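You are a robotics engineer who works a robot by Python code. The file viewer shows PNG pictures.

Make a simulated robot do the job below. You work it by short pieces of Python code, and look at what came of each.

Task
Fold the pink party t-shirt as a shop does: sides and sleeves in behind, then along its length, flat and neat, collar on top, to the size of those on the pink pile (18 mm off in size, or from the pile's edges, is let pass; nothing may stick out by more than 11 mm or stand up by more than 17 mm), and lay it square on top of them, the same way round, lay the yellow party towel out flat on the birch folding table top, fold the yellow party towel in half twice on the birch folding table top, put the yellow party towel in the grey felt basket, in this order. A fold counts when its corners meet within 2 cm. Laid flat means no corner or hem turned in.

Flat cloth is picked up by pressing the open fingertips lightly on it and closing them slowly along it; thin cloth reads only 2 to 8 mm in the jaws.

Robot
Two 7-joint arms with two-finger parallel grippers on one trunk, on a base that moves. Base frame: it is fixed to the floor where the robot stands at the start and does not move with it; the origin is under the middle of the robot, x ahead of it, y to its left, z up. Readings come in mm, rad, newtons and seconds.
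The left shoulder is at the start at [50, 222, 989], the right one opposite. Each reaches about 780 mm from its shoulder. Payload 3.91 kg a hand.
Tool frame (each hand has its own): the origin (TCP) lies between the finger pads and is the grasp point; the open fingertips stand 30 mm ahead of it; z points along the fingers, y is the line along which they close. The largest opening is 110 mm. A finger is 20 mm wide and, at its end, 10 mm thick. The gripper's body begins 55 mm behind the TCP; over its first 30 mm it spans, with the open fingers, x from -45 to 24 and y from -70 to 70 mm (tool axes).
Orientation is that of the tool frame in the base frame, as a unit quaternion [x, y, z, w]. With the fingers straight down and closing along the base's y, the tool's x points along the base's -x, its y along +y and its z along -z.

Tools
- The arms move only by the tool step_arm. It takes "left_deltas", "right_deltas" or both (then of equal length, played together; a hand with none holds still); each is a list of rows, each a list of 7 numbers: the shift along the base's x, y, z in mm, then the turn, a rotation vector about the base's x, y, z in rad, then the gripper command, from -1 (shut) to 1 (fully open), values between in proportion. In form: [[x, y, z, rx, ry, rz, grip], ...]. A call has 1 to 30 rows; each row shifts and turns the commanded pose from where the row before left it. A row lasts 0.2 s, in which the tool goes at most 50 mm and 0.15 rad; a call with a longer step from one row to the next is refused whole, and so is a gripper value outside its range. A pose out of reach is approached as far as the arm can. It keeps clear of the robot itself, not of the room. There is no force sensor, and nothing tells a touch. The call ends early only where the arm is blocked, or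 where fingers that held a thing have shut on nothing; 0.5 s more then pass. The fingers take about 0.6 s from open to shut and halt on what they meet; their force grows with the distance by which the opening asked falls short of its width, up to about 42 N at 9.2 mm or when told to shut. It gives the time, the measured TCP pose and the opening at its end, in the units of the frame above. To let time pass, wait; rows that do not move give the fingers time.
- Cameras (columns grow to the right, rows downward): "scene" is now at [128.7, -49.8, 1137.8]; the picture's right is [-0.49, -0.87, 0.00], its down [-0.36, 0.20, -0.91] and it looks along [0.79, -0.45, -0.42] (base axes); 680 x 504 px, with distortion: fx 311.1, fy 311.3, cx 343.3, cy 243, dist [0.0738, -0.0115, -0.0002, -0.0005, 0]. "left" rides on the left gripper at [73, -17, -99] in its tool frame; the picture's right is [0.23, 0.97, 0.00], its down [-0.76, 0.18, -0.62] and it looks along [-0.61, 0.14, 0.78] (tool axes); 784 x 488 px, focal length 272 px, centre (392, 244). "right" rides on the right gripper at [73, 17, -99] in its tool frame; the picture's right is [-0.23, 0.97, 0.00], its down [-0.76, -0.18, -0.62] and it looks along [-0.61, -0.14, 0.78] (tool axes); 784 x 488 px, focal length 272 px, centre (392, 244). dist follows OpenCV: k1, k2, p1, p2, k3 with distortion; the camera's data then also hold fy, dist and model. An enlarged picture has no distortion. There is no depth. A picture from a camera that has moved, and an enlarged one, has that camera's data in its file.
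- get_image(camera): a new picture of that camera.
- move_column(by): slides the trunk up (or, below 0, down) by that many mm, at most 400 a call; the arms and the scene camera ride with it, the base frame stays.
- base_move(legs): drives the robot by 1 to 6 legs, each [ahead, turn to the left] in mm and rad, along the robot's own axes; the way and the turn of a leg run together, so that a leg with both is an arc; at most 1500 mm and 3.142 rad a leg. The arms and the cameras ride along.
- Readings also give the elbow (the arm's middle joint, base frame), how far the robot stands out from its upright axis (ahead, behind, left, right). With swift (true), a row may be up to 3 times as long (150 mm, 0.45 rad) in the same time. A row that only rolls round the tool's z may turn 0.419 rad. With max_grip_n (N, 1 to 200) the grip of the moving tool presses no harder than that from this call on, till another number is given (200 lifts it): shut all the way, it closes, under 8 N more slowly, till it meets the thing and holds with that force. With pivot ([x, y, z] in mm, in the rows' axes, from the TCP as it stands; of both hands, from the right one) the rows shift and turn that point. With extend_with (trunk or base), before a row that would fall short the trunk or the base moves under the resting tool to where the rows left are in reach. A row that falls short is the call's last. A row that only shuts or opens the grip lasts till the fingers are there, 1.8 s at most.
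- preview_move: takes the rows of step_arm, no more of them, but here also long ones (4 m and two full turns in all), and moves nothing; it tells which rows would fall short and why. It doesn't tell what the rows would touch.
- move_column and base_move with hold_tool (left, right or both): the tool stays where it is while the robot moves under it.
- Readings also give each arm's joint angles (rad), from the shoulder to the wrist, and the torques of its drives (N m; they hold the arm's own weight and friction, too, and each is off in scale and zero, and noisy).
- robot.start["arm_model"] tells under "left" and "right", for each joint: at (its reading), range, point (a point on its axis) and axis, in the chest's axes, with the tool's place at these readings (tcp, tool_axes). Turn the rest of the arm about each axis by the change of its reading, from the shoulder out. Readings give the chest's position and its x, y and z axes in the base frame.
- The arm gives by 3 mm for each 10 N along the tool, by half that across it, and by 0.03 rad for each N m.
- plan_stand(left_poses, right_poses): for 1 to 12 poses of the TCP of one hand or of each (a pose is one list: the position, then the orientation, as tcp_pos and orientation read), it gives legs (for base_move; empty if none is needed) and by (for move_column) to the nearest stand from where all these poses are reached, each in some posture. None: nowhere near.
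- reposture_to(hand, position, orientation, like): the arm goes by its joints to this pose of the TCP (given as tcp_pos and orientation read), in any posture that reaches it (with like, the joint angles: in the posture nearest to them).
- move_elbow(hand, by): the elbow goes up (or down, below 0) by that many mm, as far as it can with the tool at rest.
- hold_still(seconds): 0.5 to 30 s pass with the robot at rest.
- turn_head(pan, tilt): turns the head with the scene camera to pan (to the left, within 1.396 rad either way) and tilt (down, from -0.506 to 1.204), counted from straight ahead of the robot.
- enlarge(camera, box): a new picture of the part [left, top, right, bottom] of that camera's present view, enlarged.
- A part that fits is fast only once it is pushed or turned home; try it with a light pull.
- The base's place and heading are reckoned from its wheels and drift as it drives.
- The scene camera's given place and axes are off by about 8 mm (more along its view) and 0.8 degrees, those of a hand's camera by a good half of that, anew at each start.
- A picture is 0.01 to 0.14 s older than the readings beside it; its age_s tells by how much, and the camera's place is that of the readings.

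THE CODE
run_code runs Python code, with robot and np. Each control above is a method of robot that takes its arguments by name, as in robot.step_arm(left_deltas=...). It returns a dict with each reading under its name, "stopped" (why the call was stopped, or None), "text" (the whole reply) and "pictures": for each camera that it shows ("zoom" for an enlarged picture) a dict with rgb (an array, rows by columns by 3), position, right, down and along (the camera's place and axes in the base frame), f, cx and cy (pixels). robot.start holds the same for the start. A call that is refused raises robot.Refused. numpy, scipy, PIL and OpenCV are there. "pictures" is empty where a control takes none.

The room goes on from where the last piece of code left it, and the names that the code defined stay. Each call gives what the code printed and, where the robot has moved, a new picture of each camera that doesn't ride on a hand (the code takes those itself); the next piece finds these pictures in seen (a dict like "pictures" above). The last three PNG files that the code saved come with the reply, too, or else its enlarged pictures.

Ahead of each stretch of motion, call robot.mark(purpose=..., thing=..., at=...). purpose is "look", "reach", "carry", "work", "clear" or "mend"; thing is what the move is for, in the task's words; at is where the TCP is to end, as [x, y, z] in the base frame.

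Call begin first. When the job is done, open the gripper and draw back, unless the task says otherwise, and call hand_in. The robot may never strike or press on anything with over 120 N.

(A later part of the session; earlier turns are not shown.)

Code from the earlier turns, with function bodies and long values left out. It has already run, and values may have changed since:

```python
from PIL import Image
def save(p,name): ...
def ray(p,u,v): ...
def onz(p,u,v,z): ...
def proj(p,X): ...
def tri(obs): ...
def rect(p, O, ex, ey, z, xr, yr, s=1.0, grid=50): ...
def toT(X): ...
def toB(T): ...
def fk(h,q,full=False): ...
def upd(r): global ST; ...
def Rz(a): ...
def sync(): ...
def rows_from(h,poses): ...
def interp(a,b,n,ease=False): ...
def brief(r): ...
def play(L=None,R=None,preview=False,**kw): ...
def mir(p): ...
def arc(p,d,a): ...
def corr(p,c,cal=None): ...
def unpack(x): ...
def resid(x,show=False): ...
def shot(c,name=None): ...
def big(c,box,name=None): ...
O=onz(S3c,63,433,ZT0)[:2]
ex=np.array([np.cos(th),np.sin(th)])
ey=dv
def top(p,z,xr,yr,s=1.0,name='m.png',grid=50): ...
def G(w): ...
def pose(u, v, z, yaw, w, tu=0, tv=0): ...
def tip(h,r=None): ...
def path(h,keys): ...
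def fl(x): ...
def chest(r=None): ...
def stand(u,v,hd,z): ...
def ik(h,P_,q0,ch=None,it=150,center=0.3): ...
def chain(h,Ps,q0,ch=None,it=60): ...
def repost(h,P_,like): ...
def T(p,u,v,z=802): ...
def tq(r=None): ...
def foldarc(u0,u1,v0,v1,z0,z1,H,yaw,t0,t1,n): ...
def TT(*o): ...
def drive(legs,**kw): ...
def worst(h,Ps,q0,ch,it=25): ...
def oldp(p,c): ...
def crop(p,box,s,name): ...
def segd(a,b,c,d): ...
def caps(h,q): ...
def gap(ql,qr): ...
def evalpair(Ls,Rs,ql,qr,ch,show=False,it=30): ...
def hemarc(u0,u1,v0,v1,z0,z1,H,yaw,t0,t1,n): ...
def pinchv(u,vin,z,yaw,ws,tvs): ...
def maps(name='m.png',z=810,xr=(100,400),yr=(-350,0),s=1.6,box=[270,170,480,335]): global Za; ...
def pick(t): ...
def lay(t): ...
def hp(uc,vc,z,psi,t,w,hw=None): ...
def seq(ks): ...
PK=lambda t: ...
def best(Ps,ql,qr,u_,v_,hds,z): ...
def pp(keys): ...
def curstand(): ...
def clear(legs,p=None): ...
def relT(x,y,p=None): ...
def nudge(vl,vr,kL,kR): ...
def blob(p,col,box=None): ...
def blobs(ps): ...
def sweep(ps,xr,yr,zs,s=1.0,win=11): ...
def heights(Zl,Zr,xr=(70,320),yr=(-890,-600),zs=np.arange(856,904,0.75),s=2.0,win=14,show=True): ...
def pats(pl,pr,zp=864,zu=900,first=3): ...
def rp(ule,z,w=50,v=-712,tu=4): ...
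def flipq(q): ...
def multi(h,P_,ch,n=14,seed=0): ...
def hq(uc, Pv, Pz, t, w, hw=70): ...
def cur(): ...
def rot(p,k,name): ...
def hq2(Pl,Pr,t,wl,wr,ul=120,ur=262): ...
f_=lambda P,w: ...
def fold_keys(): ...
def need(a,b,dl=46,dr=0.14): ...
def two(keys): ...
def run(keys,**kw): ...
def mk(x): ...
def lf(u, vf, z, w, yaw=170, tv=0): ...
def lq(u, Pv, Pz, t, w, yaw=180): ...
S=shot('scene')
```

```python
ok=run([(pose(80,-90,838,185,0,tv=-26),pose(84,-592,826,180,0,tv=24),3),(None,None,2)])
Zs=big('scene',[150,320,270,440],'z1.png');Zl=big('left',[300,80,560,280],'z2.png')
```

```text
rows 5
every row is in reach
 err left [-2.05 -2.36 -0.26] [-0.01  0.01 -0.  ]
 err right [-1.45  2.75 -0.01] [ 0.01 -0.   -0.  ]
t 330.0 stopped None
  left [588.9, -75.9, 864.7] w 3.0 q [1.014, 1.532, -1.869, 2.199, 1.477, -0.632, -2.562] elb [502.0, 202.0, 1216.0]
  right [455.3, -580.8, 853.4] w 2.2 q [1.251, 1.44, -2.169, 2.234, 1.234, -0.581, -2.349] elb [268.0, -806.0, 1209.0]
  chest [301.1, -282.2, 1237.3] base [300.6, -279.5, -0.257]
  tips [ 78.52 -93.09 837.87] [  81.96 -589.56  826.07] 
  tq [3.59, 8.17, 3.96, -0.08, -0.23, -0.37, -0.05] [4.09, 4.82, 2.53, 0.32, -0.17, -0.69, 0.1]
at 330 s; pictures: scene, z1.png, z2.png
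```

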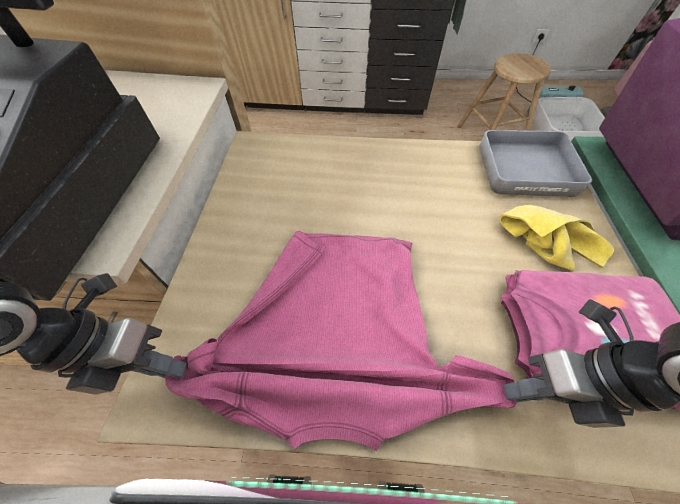

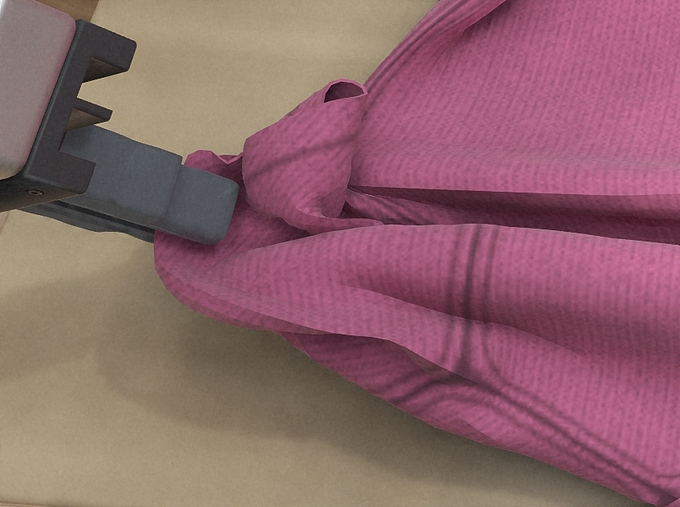

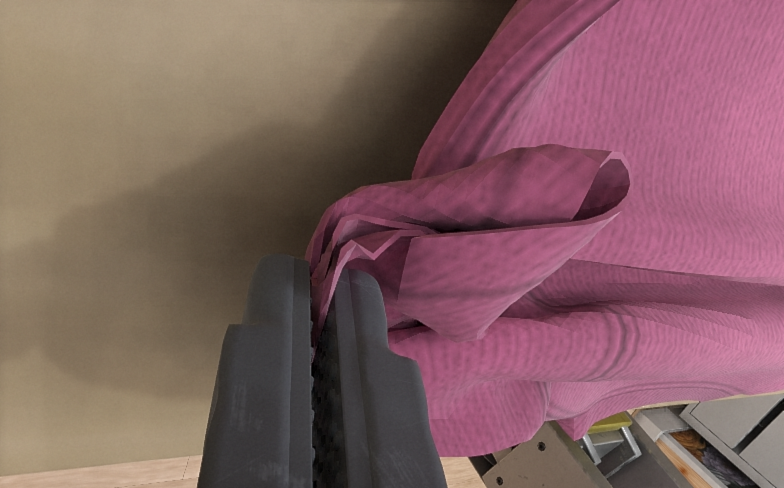

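```python
ok=run([(pose(76,-140,826,185,0,tv=-28),pose(76,-562,820,180,0,tv=22),5,1)])
S=shot('scene');Zs=big('scene',[175,320,295,440],'z1.png');Zl=big('left',[300,80,560,280],'z2.png');top(S,805,(-60,480),(-620,-60),1.4,'m.png')
```

```text
rows 5
every row is in reach
 err left [-1.05 -0.85 -0.39] [ 0.  0. -0.]
 err right [-2.24  0.07 -0.32] [-0. -0. -0.]
t 331.6 stopped None
  left [573.2, -120.7, 852.1] w 3.0 q [0.958, 1.396, -1.874, 2.231, 1.251, -0.581, -2.286] elb [530.0, 187.0, 1192.0]
  right [454.9, -551.5, 847.5] w 2.2 q [1.185, 1.335, -2.145, 2.288, 0.962, -0.63, -2.028] elb [296.0, -805.0, 1195.0]
  chest [301.0, -282.2, 1237.3] base [300.6, -279.5, -0.257]
  tips [  75.1  -141.11  825.62] [  73.94 -562.57  819.67] 
  tq [4.62, 5.72, 3.76, 3.13, 0.31, 0.29, -0.08] [3.82, 2.51, 2.85, 2.92, 0.23, 0.18, 0.1]
at 332 s; pictures: scene, z1.png, z2.png, m.png
```

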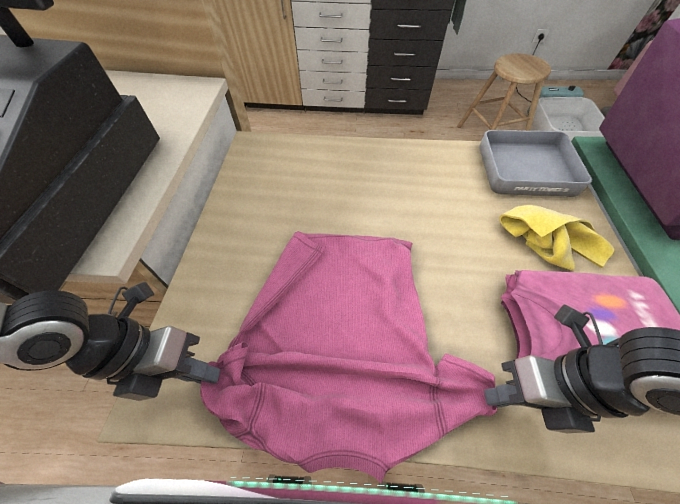

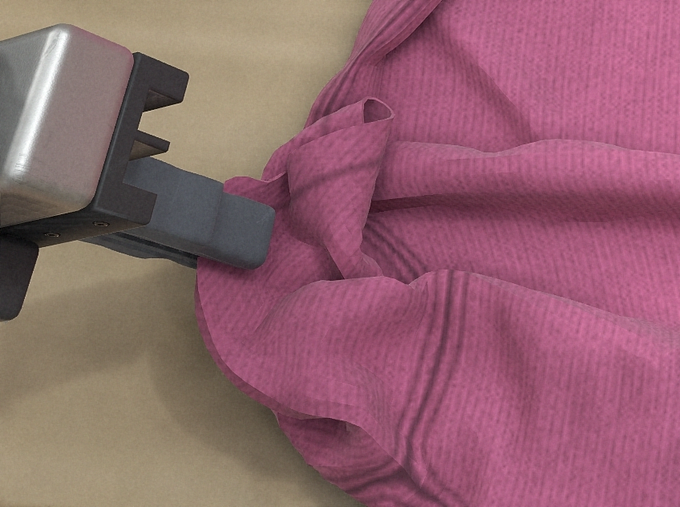

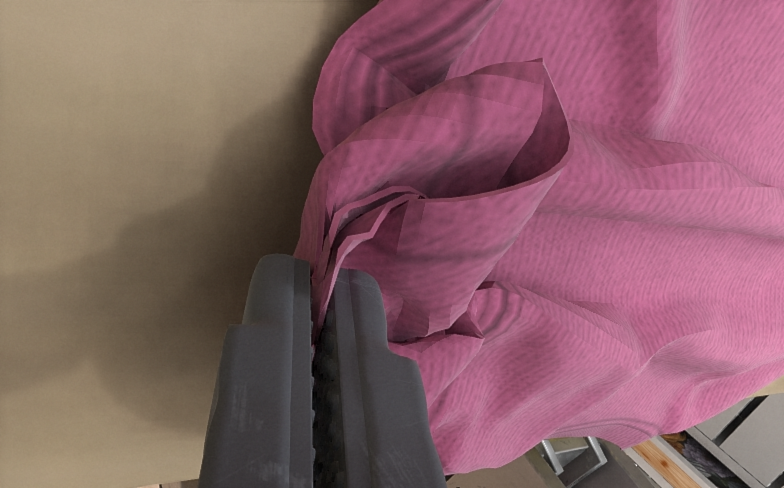

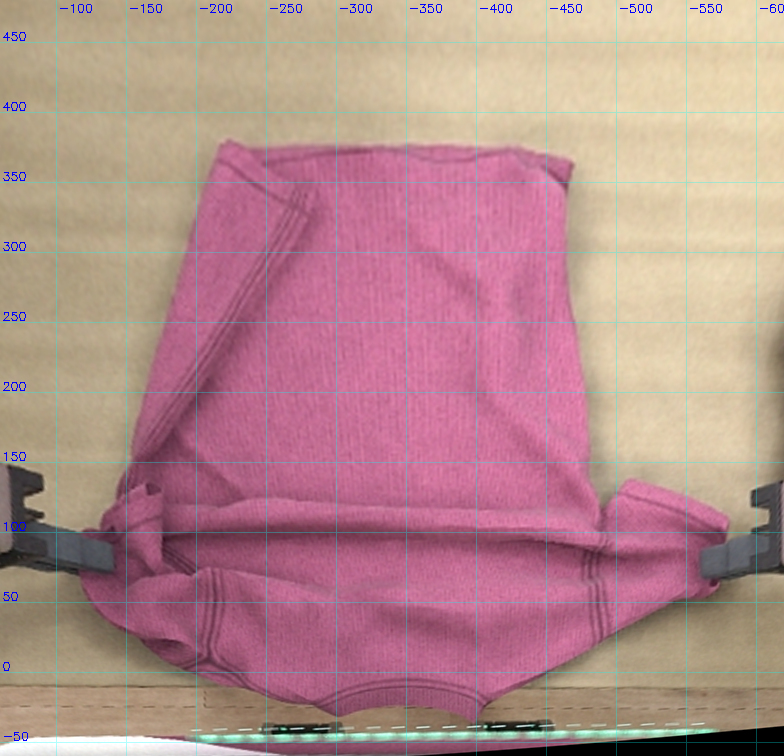

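```python
robot.mark(purpose='mend',thing='pink party t-shirt',at=fl(pose(76,-100,860,185,44,tv=-25)[0]))
ok=run([(pose(76,-135,826,185,30,tv=-28),None,3),(pose(76,-105,838,185,44,tv=-28),None,2),(pose(70,-85,862,185,44,tv=-25),None,2)])
S=shot('scene');Zs=big('scene',[175,320,295,440],'z1.png');Zl=big('left',[330,60,570,260],'z2.png');Zr=big('right',[10,90,190,260],'z3.png')
```

```text
rows 7
every row is in reach
 err left [-1.39  0.15  0.11] [-0.   -0.01  0.  ]
t 333.5 stopped None
  left [581.1, -66.4, 889.3] w 44.0 q [1.007, 1.63, -1.812, 2.29, 1.452, -0.693, -2.541] elb [479.0, 209.0, 1232.0]
  right [455.0, -551.5, 847.4] w 2.2 q [1.185, 1.335, -2.145, 2.288, 0.962, -0.63, -2.026] elb [296.0, -805.0, 1195.0]
  chest [301.2, -282.2, 1237.3] base [300.6, -279.5, -0.257]
  tips [ 68.8  -85.18 862.09] [  74.1  -562.59  819.55] 
  tq [2.96, 4.85, 3.77, 2.22, 0.27, 0.24, 0.01] [4.33, 2.54, 2.83, 2.95, 0.22, 0.19, 0.13]
at 333 s; pictures: scene, z1.png, z2.png, z3.png
```

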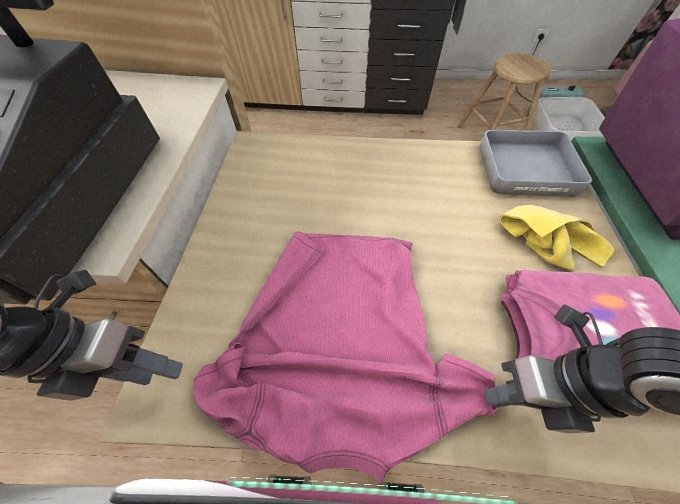

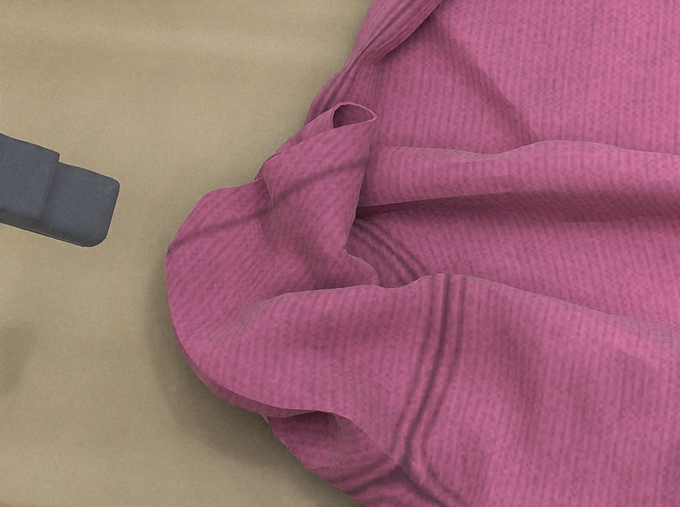

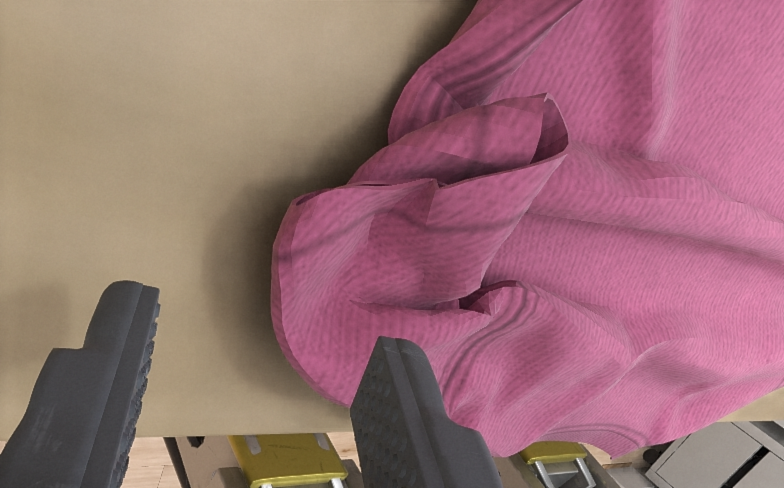

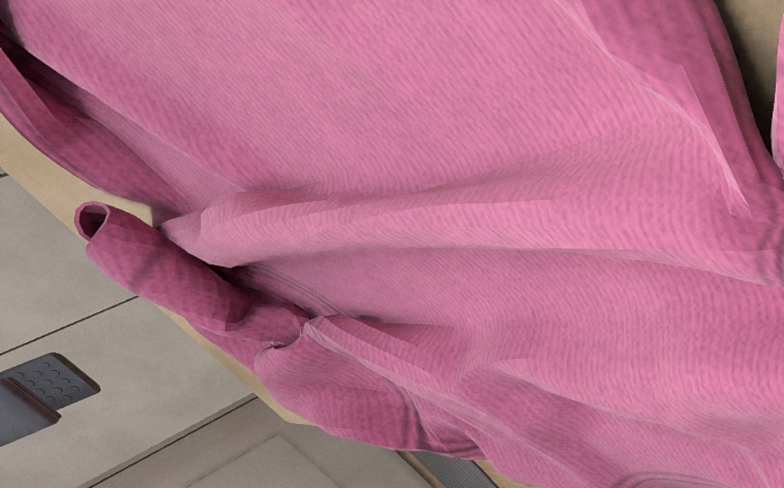

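```python
print('tip',TT((Zl,297,200),(Zs,206,194)),'stitch at edge',TT((Zl,272,262),(Zs,167,252)),'cuff mid',TT((Zl,436,181),(Zs,262,180)),'under',TT((Zl,547,94),(Zs,340,103),(Zr,80,208)))
for z in(802,808,815):print(z,T(Zl,350,183,z),T(Zl,388,142,z))
```

```text
tip (array([  90.3, -114.7,  813.3]), [3.3, 3.3]) stitch at edge (array([  71.1, -109.9,  817.1]), [0.3, 0.3]) cuff mid (array([  99.8, -142.1,  826.5]), [3.6, 3.6]) under (array([ 126.8, -163.5,  827.6]), [2.8, 1.1, 1.9])
802 [  91.08 -136.32  802.  ] [ 104.16 -143.49  802.  ]
808 [  92.8  -131.67  808.  ] [ 105.41 -138.58  808.  ]
815 [  94.81 -126.24  815.  ] [ 106.85 -132.84  815.  ]
at 333 s; pictures: none, as the robot has not moved
```

```python
robot.mark(purpose='mend',thing='pink party t-shirt',at=fl(pose(74,-122,800,185,0)[0]))
ok=run([(pose(74,-106,835,185,32,tv=-10),None,2),(pose(74,-107,801,185,32,tv=-6),None,4,1),(pose(74,-121,800,185,0,tv=-8),None,6),(None,None,2),(pose(72,-108,828,185,0,tv=-18),None,2),(pose(66,-92,826,185,0,tv=-22),pose(62,-560,820,180,0,tv=22),3)])
S=shot('scene');Zs=big('scene',[150,320,290,440],'z1.png');Zl=big('left',[330,60,570,260],'z2.png');top(S,805,(-60,480),(-620,-60),1.4,'m.png')
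```

```text
rows 19
every row is in reach
 err left [-1.52 -0.35 -0.12] [-0.   -0.01  0.  ]
 err right [-2.05  0.67 -0.02] [-0.01 -0.   -0.  ]
t 337.8 stopped None
  left [574.9, -74.0, 853.7] w 2.0 q [0.998, 1.517, -1.911, 2.248, 1.223, -0.637, -2.342] elb [504.0, 201.0, 1212.0]
  right [442.1, -545.3, 847.8] w 2.2 q [1.154, 1.351, -2.15, 2.327, 0.883, -0.634, -1.974] elb [290.0, -805.0, 1194.0]
  chest [301.1, -282.3, 1236.8] base [300.6, -279.5, -0.257]
  tips [ 64.84 -92.76 825.9 ] [  59.97 -559.99  819.94] 
  tq [3.91, 5.23, 3.59, 2.63, 0.27, 0.16, -0.06] [3.94, 2.93, 2.04, 2.62, 0.3, 0.23, 0.06]
at 338 s; pictures: scene, z1.png, z2.png, m.png
```

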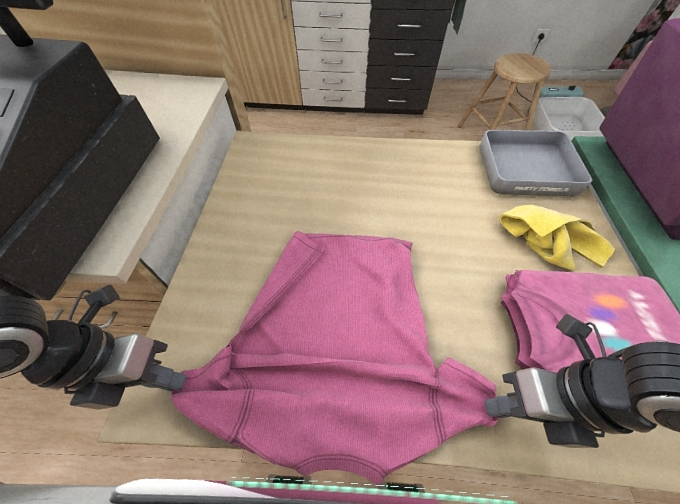

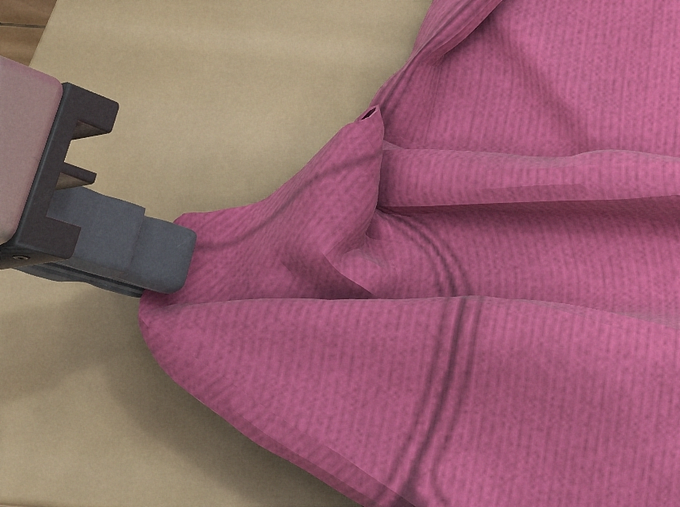

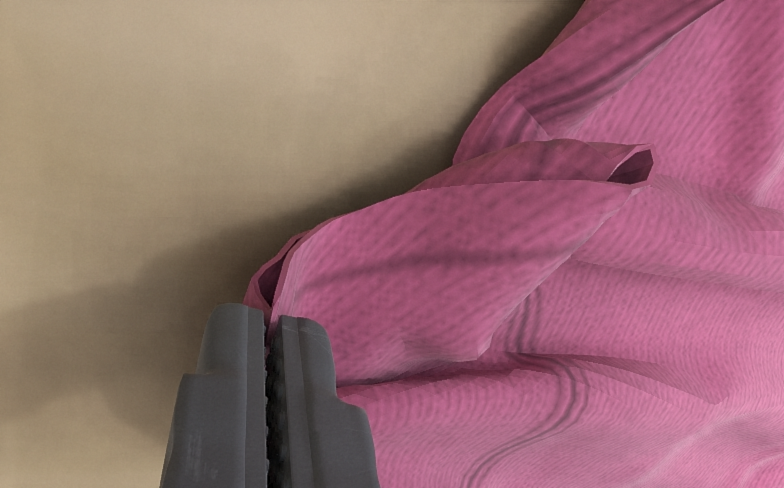

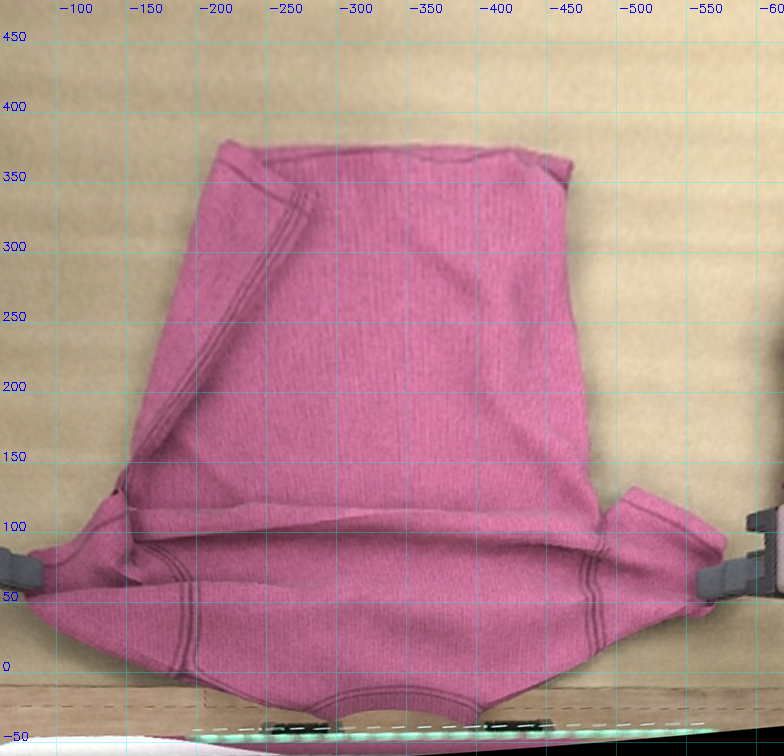

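```python
robot.mark(purpose='mend',thing='pink party t-shirt',at=fl(pose(14,-92,812,180,0)[0]))
ok=run([(pose(14,-90,814,185,0,tv=-22,tu=-8),pose(12,-556,812,180,0,tv=24,tu=-8),6,1)])
S=shot('scene');top(S,805,(-60,480),(-620,-60),1.4,'m.png')
```

```text
rows 6
every row is in reach
 err left [-1.58 -0.59 -0.13] [-0.01  0.    0.  ]
 err right [-1.61  0.58 -0.02] [-0. -0. -0.]
t 339.5 stopped None
  left [529.1, -59.8, 841.4] w 2.0 q [0.935, 1.524, -1.946, 2.246, 1.292, -0.67, -2.41] elb [500.0, 202.0, 1212.0]
  right [399.0, -530.4, 839.1] w 2.2 q [1.108, 1.354, -2.201, 2.321, 0.998, -0.611, -2.079] elb [286.0, -804.0, 1191.0]
  chest [301.2, -282.2, 1236.8] base [300.6, -279.5, -0.257]
  tips [ 12.65 -91.13 813.93] [  10.43 -555.91  811.94] 
  tq [2.98, 5.81, 2.95, 2.43, 0.46, 0.11, -0.07] [2.68, 2.79, 1.75, 3.59, 0.28, 0.11, 0.12]
at 340 s; pictures: scene, m.png
```

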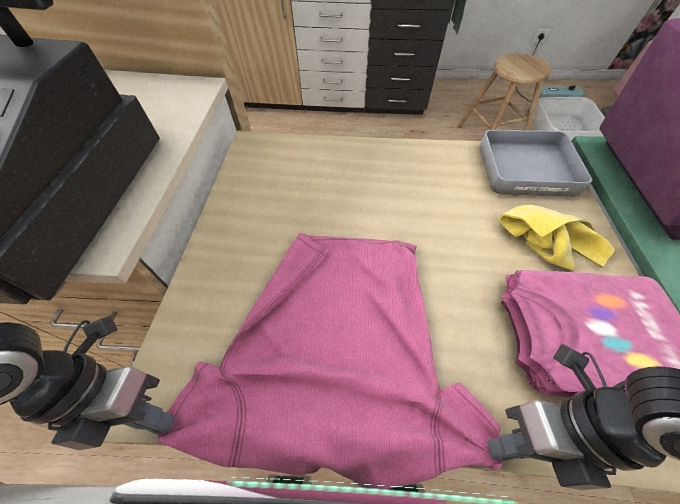

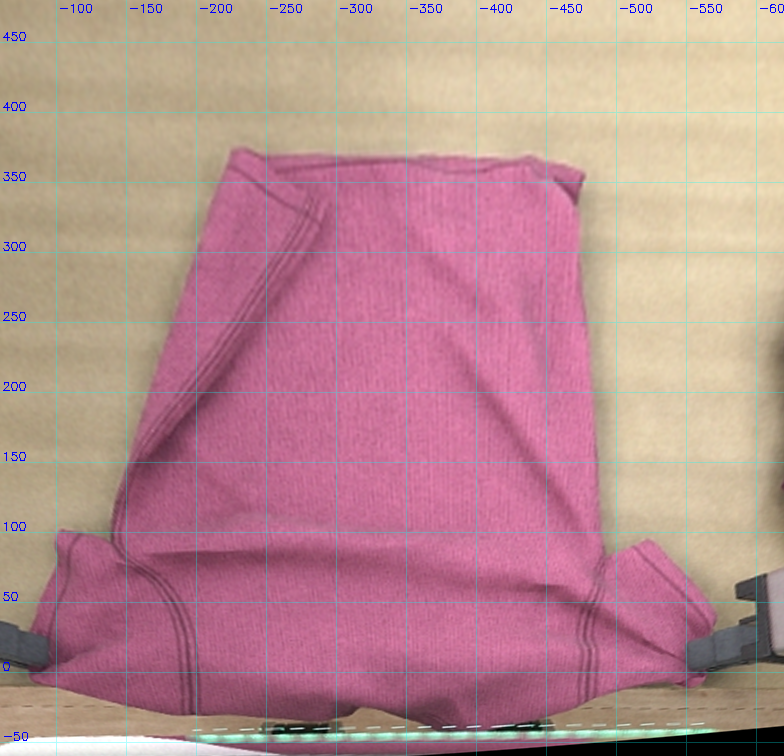

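```python
robot.mark(purpose='reach',thing='pink party t-shirt',at=fl(pose(345,-465,850,180,36)[0]))
ok=run([(pose(14,-80,812,185,26,tv=-20,tu=-8),pose(12,-572,812,180,34,tv=20,tu=-8),3),(pose(16,-66,818,185,30,tv=-20,tu=-6),pose(16,-600,814,180,34,tv=20,tu=-6),3),(pose(45,-75,865,184,34,tv=-15),pose(40,-592,885,180,36,tv=15),2),(pose(315,-262,850,180,34,tv=-6),pose(332,-470,850,180,40,tv=4),8,1)])
S=shot('scene');Zl=big('left',[250,60,560,290],'z1.png');Zr=big('right',[230,60,540,290],'z2.png')
Image.fromarray(np.hstack([rect(S,O,ex,ey,803,(-60,450),(-620,-60),1.2,50)[:600],rect(Zl,O,ex,ey,804,(270,390),(-330,-200),5,10),rect(Zr,O,ex,ey,803,(270,390),(-520,-420),5,10)])).save('m.png')
```

```text
rows 18
right hand would fall short: row 8 (row 8: joint 4 at its end (1 is at the shoulder); short by 18.0 mm and 0.035 rad; another posture of the arm reaches the last pose; with extend_with the robot looks for a place from which the rows are in reach)
at 340 s; pictures: scene, z1.png, z2.png, m.png
```

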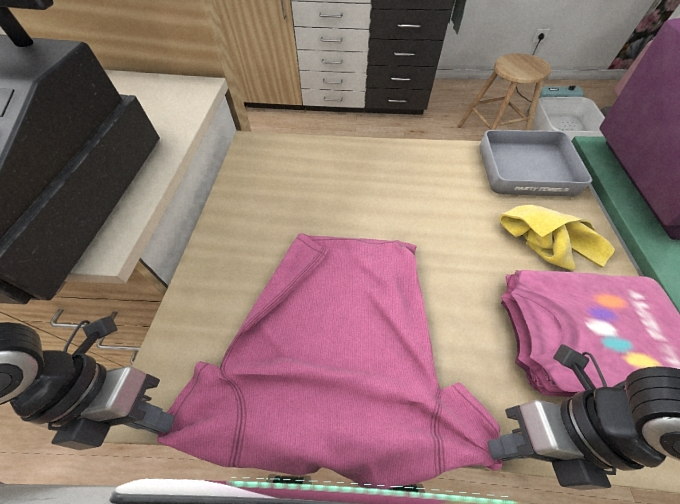

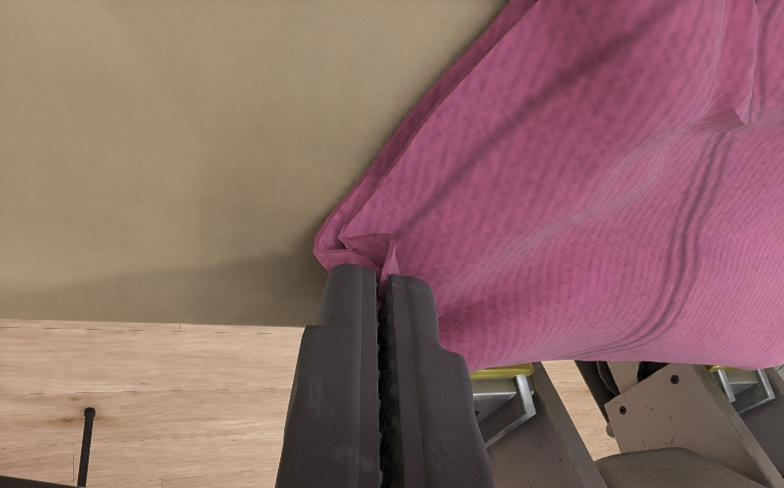

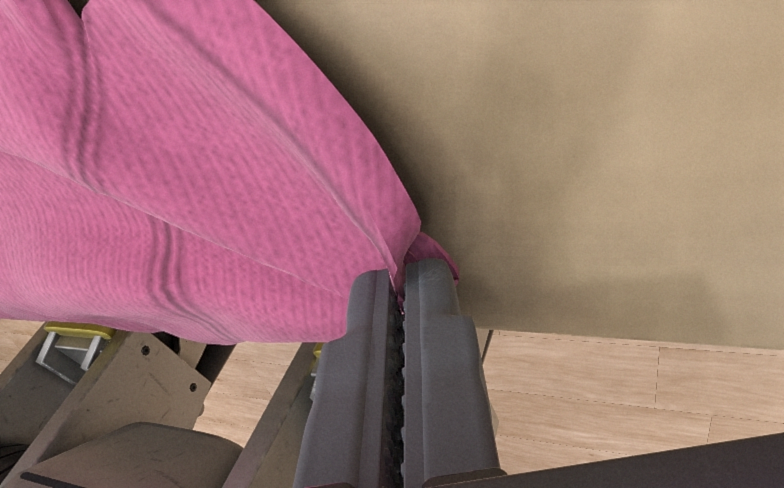

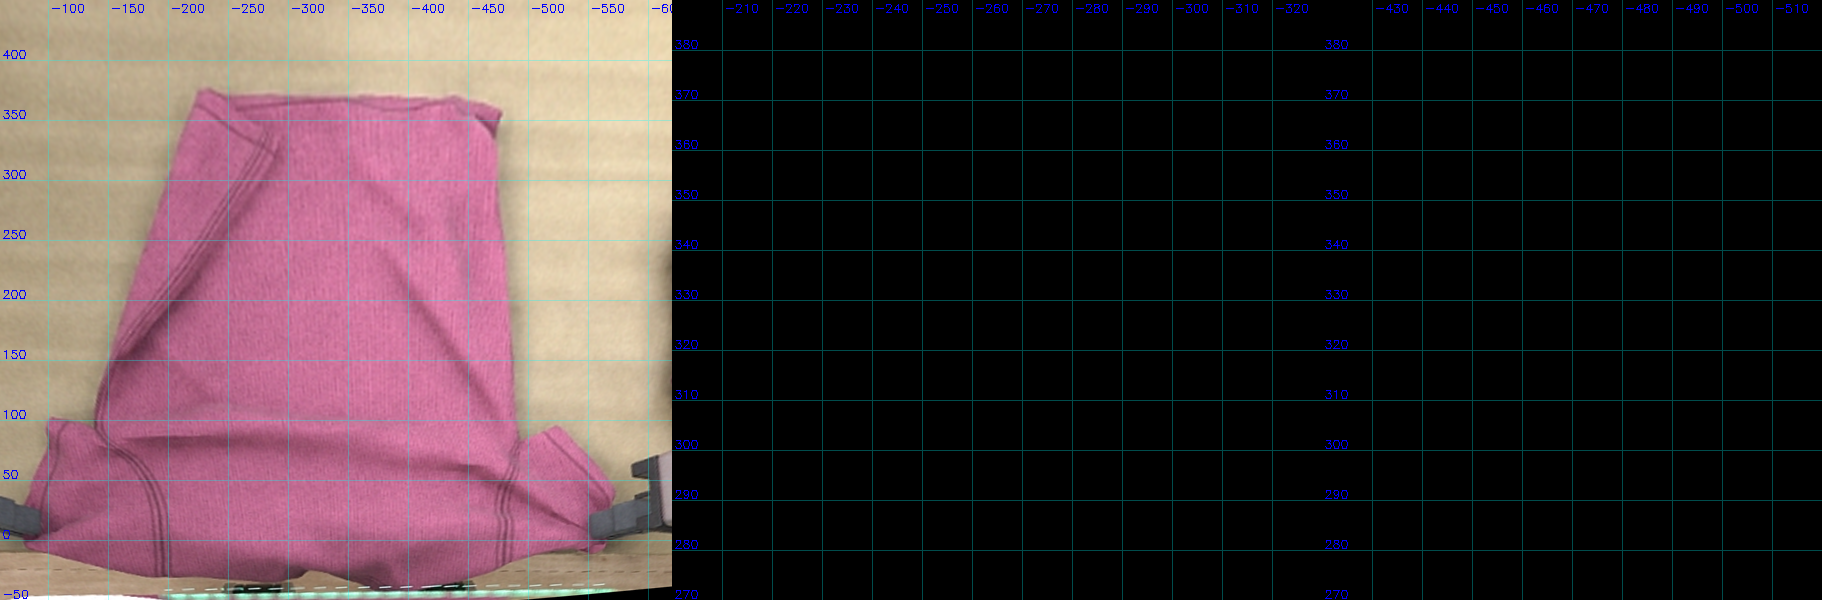

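```python
ok=run([(pose(14,-80,812,185,26,tv=-20,tu=-8),pose(12,-572,812,180,34,tv=20,tu=-8),3),(pose(16,-66,818,185,30,tv=-20,tu=-6),pose(16,-600,814,180,34,tv=20,tu=-6),3),(pose(50,-75,855,184,34,tv=-15,tu=-6),pose(48,-565,855,180,36,tv=15,tu=-8),2),(pose(315,-262,850,180,34,tv=-6),pose(332,-470,850,180,40,tv=4),8,1)])
S=shot('scene');Zl=big('left',[250,60,560,290],'z1.png');Zr=big('right',[230,60,540,290],'z2.png')
Image.fromarray(np.hstack([rect(S,O,ex,ey,803,(-60,450),(-620,-60),1.2,50)[:600],rect(Zl,O,ex,ey,804,(270,390),(-330,-200),5,10),rect(Zr,O,ex,ey,803,(270,390),(-520,-420),5,10)])).save('m.png')
```

```text
rows 17
every row is in reach
 err left [-2.01 -0.77 -0.04] [-0.  0.  0.]
 err right [-1.19  0.17 -0.43] [0. 0. 0.]
t 343.4 stopped None
  left [768.1, -311.5, 879.8] w 35.0 q [1.255, 0.478, -1.677, 1.492, 1.36, -1.21, -2.103] elb [686.0, -29.0, 1150.0]
  right [729.5, -520.8, 879.5] w 40.2 q [1.363, 0.51, -1.826, 1.452, 1.466, -1.141, -2.152] elb [516.0, -700.0, 1176.0]
  chest [301.1, -282.0, 1236.9] base [300.6, -279.5, -0.257]
  tips [ 313.22 -263.4   849.98] [ 330.71 -470.14  849.57] 
  tq [13.04, 1.23, 6.06, 1.28, 0.08, 0.17, 0.02] [13.22, 0.64, 4.9, 0.76, 0.06, 0.06, 0.15]
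at 343 s; pictures: scene, z1.png, z2.png, m.png
```

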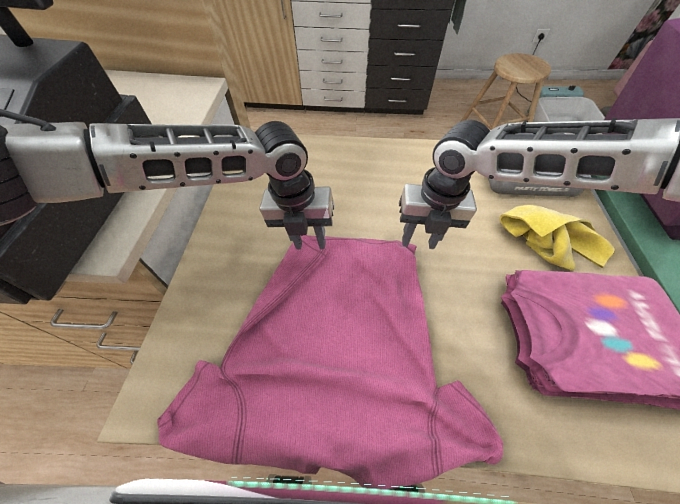

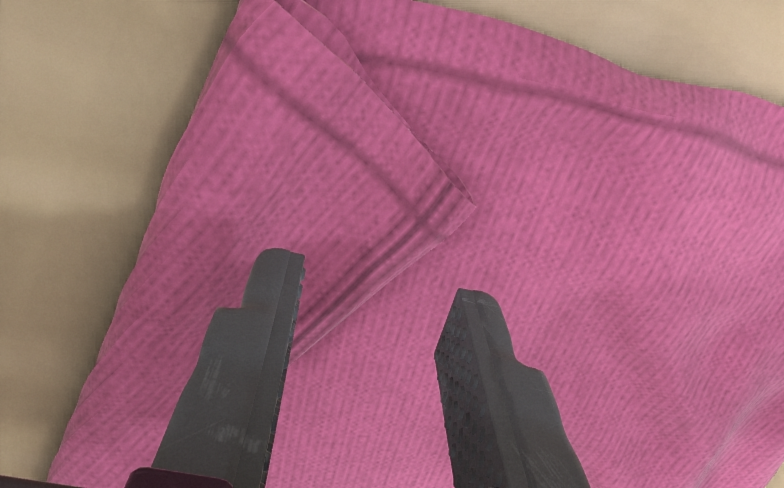

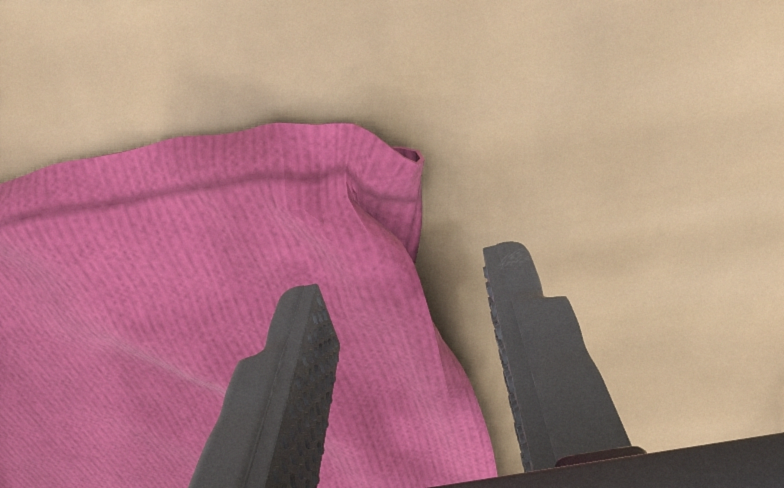

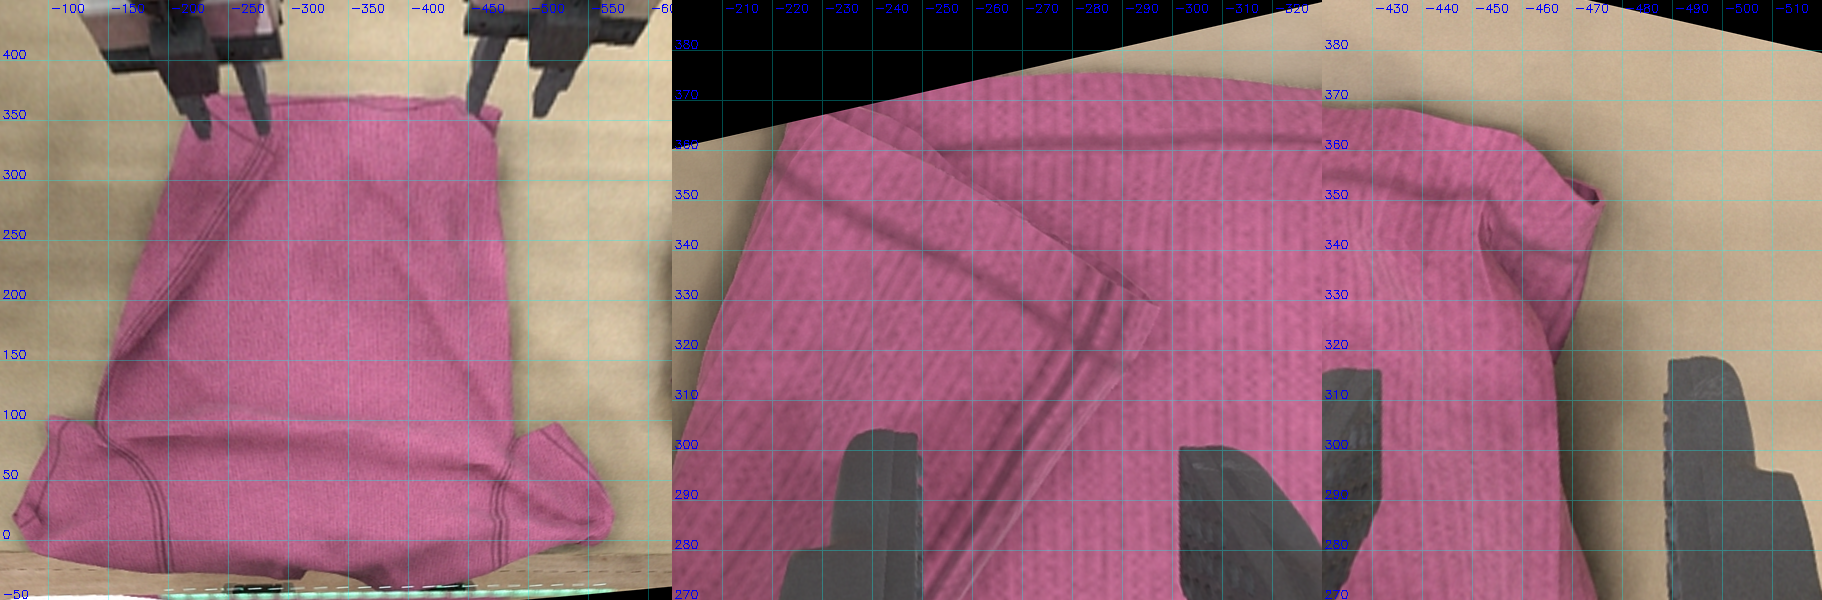

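```python
robot.mark(purpose='reach',thing='pink party t-shirt',at=fl(pose(322,-269,802.5,168,0)[0]))
ok=run([(pose(323,-269,822,168,27),pose(341,-473,822,180,34,tv=4),2),(pose(323,-269,802.6,168,27),pose(341,-474,800,180,34,tv=4),3,1),(pose(323,-269,802.8,168,0),pose(341,-459,800,180,0,tv=6),7),(None,None,2),(pose(335,-255,828,172,0),pose(350,-464,820,180,0,tv=8),2)])
Zl=big('left',[250,60,560,290],'z1.png');Zr=big('right',[230,60,540,290],'z2.png')
```

```text
rows 16
every row is in reach
 err left [-2.12 -0.26  0.  ] [-0.  0.  0.]
 err right [-1.49 -0.1  -0.61] [-0.  0. -0.]
t 346.9 stopped None
  left [788.3, -312.5, 858.0] w 2.5 q [1.26, 0.372, -1.737, 1.323, 1.351, -1.236, -2.279] elb [689.0, -60.0, 1147.0]
  right [747.6, -522.0, 849.1] w 2.2 q [1.271, 0.469, -1.777, 1.297, 1.489, -1.07, -2.281] elb [517.0, -689.0, 1152.0]
  chest [301.2, -282.1, 1236.6] base [300.6, -279.5, -0.257]
  tips [ 332.97 -255.93  828.  ] [ 348.53 -464.56  819.38] 
  tq [13.92, 1.02, 5.95, 0.78, 0.19, -0.07, 0.01] [13.52, 0.84, 5.04, 0.76, 0.22, 0.13, 0.1]
at 347 s; pictures: scene, z1.png, z2.png
```

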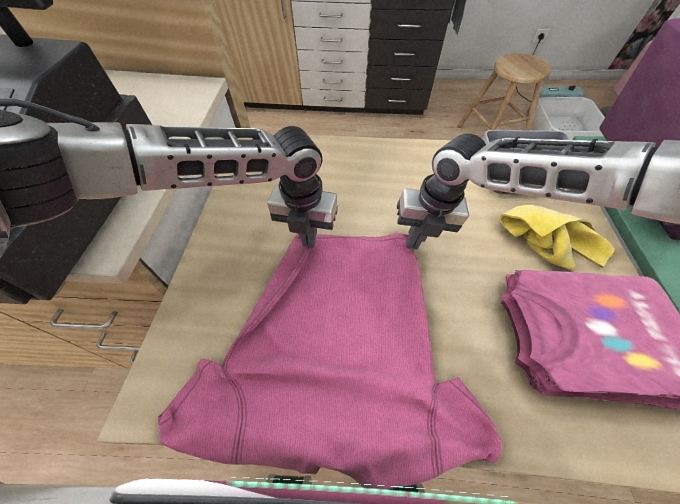

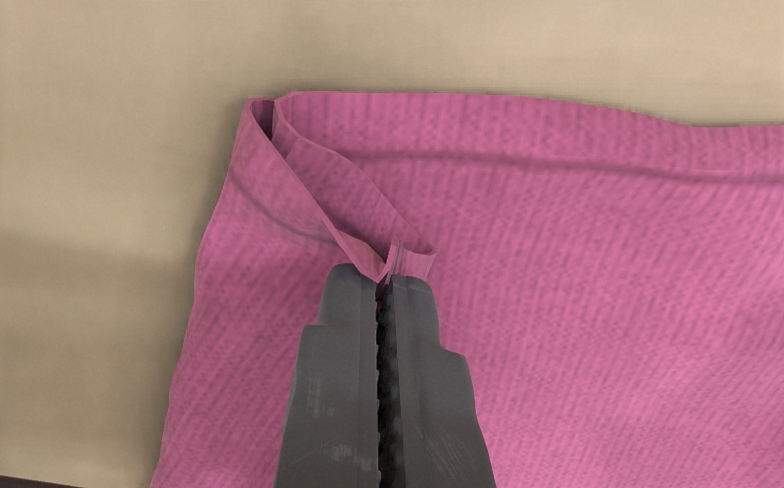

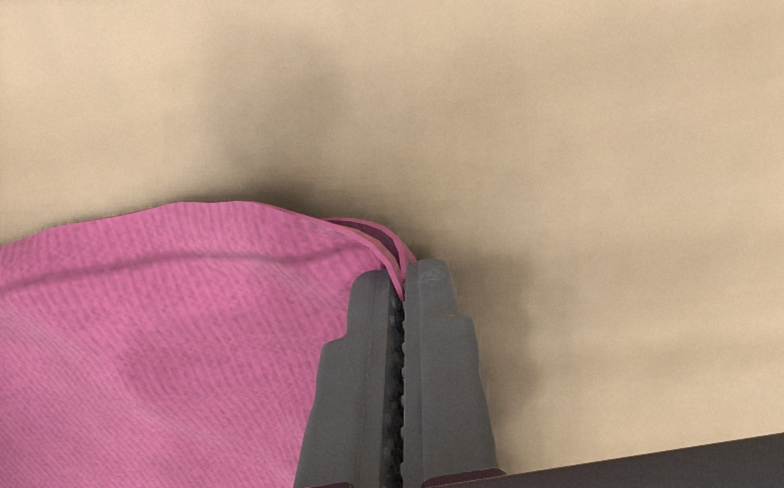

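```python
robot.mark(purpose='work',thing='pink party t-shirt',at=fl(pose(400,-172,818,180,0)[0]))
ok=run([(pose(352,-215,850,178,0,tv=-8),pose(358,-476,822,180,0,tv=12),3),(pose(368,-178,832,180,0,tv=-18,tu=4),pose(368,-488,824,180,0,tv=18,tu=4),3),(pose(402,-172,820,180,0,tv=-22,tu=10),pose(402,-490,820,180,0,tv=22,tu=10),4,1)])
S=shot('scene');Zl=big('left',[250,60,660,290],'z1.png');Zr=big('right',[130,60,540,290],'z2.png');top(S,804,(-60,480),(-620,-40),1.4,'m.png')
```

```text
rows 10
every row is in reach
 err left [-1.84 -0.45 -0.67] [-0.  0.  0.]
 err right [-1.93  0.24 -0.17] [-0. -0.  0.]
t 349.6 stopped None
  left [873.0, -238.0, 846.7] w 2.5 q [1.105, 0.641, -1.522, 1.162, 1.616, -0.881, -2.749] elb [663.0, 21.0, 1125.0]
  right [783.8, -565.8, 847.2] w 2.0 q [1.173, 0.599, -1.655, 1.215, 1.606, -0.806, -2.597] elb [485.0, -715.0, 1136.0]
  chest [301.0, -282.2, 1236.9] base [300.6, -279.5, -0.257]
  tips [ 400.27 -173.02  819.36] [ 400.13 -490.35  819.81] 
  tq [13.52, 2.87, 5.85, 1.12, 0.26, 0.23, -0.01] [12.82, 0.72, 5.1, 0.7, 0.27, 0.26, 0.02]
at 350 s; pictures: scene, z1.png, z2.png, m.png
```

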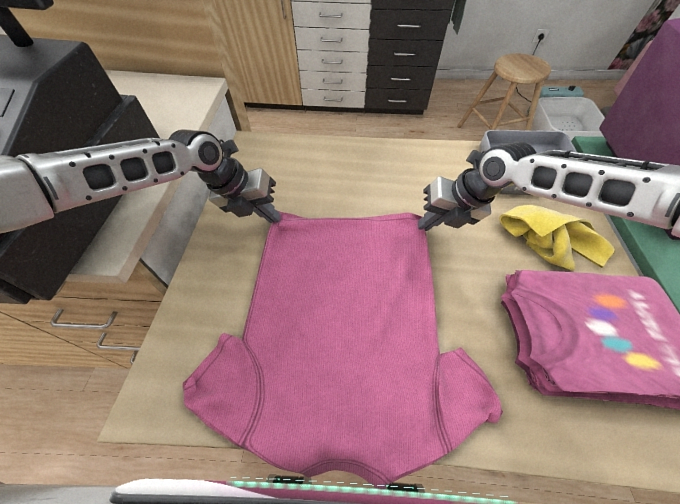

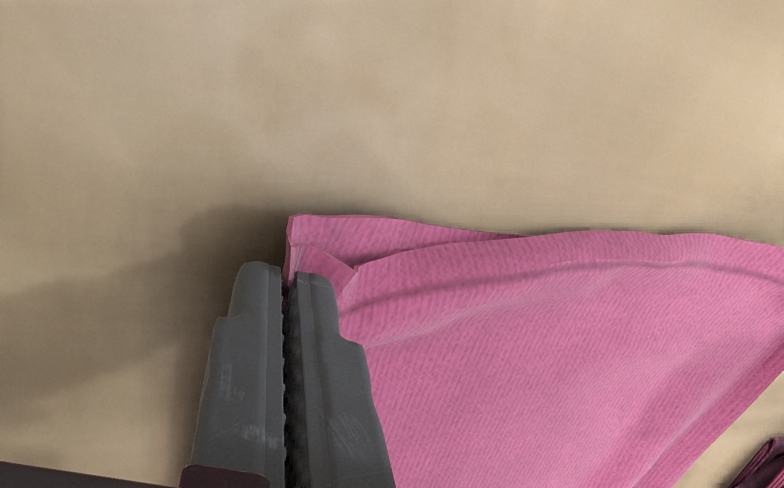

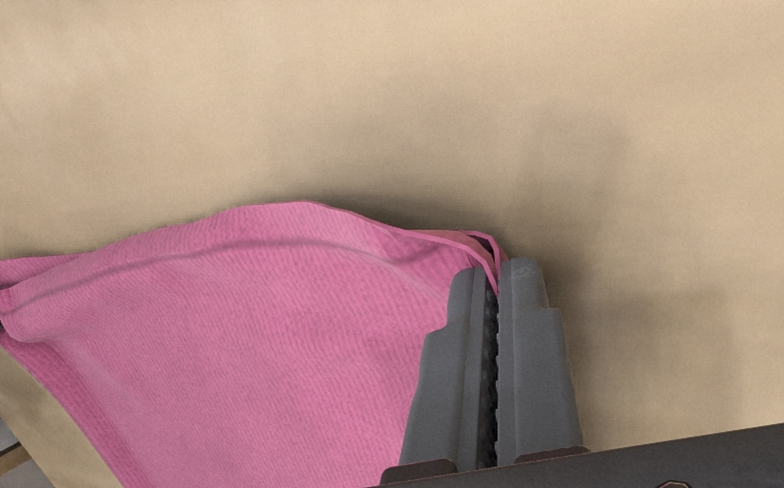

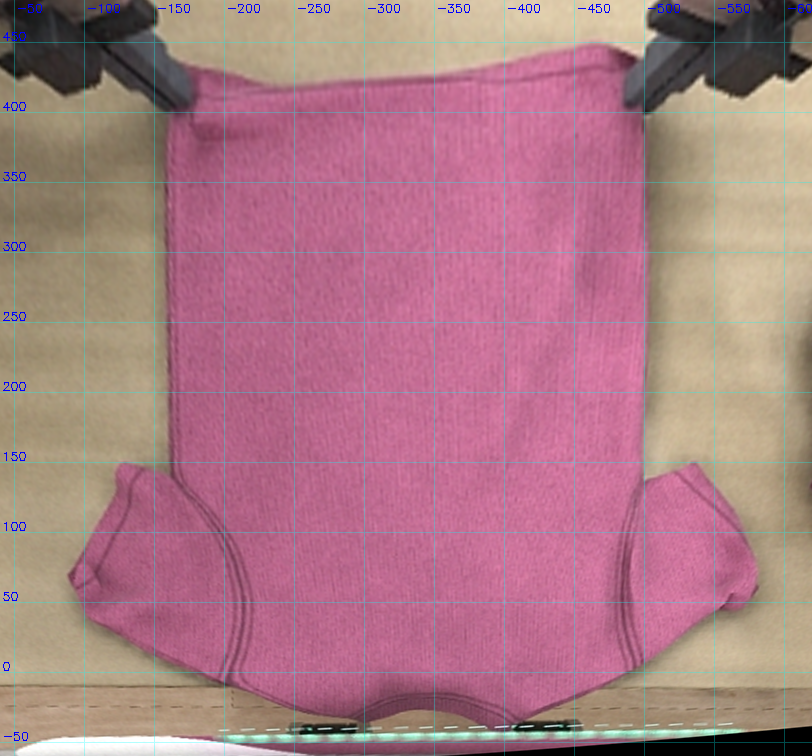

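```python
robot.mark(purpose='work',thing='pink party t-shirt',at=fl(pose(402,-187,808,180,0)[0]))
ok=run([(pose(401,-187,809,180,0,tv=-22,tu=10),pose(401,-510,808,180,0,tv=22,tu=10),3),(pose(401,-176,810,180,26,tv=-22,tu=10),pose(401,-521,809,180,26,tv=22,tu=10),3),(pose(401,-155,816,180,30,tv=-22,tu=10),pose(401,-538,816,180,30,tv=22,tu=10),2),(pose(375,-148,855,180,34,tv=-18,tu=8),pose(375,-540,860,180,34,tv=18,tu=8),2),(pose(62,-102,850,180,36,tv=-10,tu=-4),pose(66,-556,850,180,36,tv=10,tu=-4),8,1)])
S=shot('scene');Zl=big('left',[250,60,560,290],'z1.png');Zr=big('right',[230,60,540,290],'z2.png')
Image.fromarray(np.hstack([rect(S,O,ex,ey,803,(-60,450),(-620,-60),1.2,50)[:600],rect(Zl,O,ex,ey,804,(10,130),(-170,-70),5,10),rect(Zr,O,ex,ey,804,(10,130),(-610,-510),5,10)])).save('m.png')
```

```text
rows 19
every row is in reach
 err left [-2.27 -0.38 -1.07] [-0. -0. -0.]
 err right [-1.95  0.28 -0.67] [ 0.   -0.   -0.01]
t 354.0 stopped None
  left [568.1, -89.0, 878.4] w 34.2 q [0.944, 1.415, -1.738, 2.389, 1.04, -1.014, -2.093] elb [527.0, 189.0, 1197.0]
  right [450.7, -537.6, 878.8] w 34.0 q [1.089, 1.244, -1.904, 2.424, 0.949, -1.054, -1.827] elb [319.0, -801.0, 1179.0]
  chest [301.3, -282.2, 1237.8] base [300.6, -279.5, -0.257]
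  tips [  60.04 -103.01  848.93] [  64.17 -556.16  849.33] 
  tq [4.95, 4.71, 3.8, 2.59, 0.32, 0.02, -0.09] [5.47, 2.45, 2.89, 2.88, 0.33, 0.0, 0.06]
at 354 s; pictures: scene, z1.png, z2.png, m.png
```

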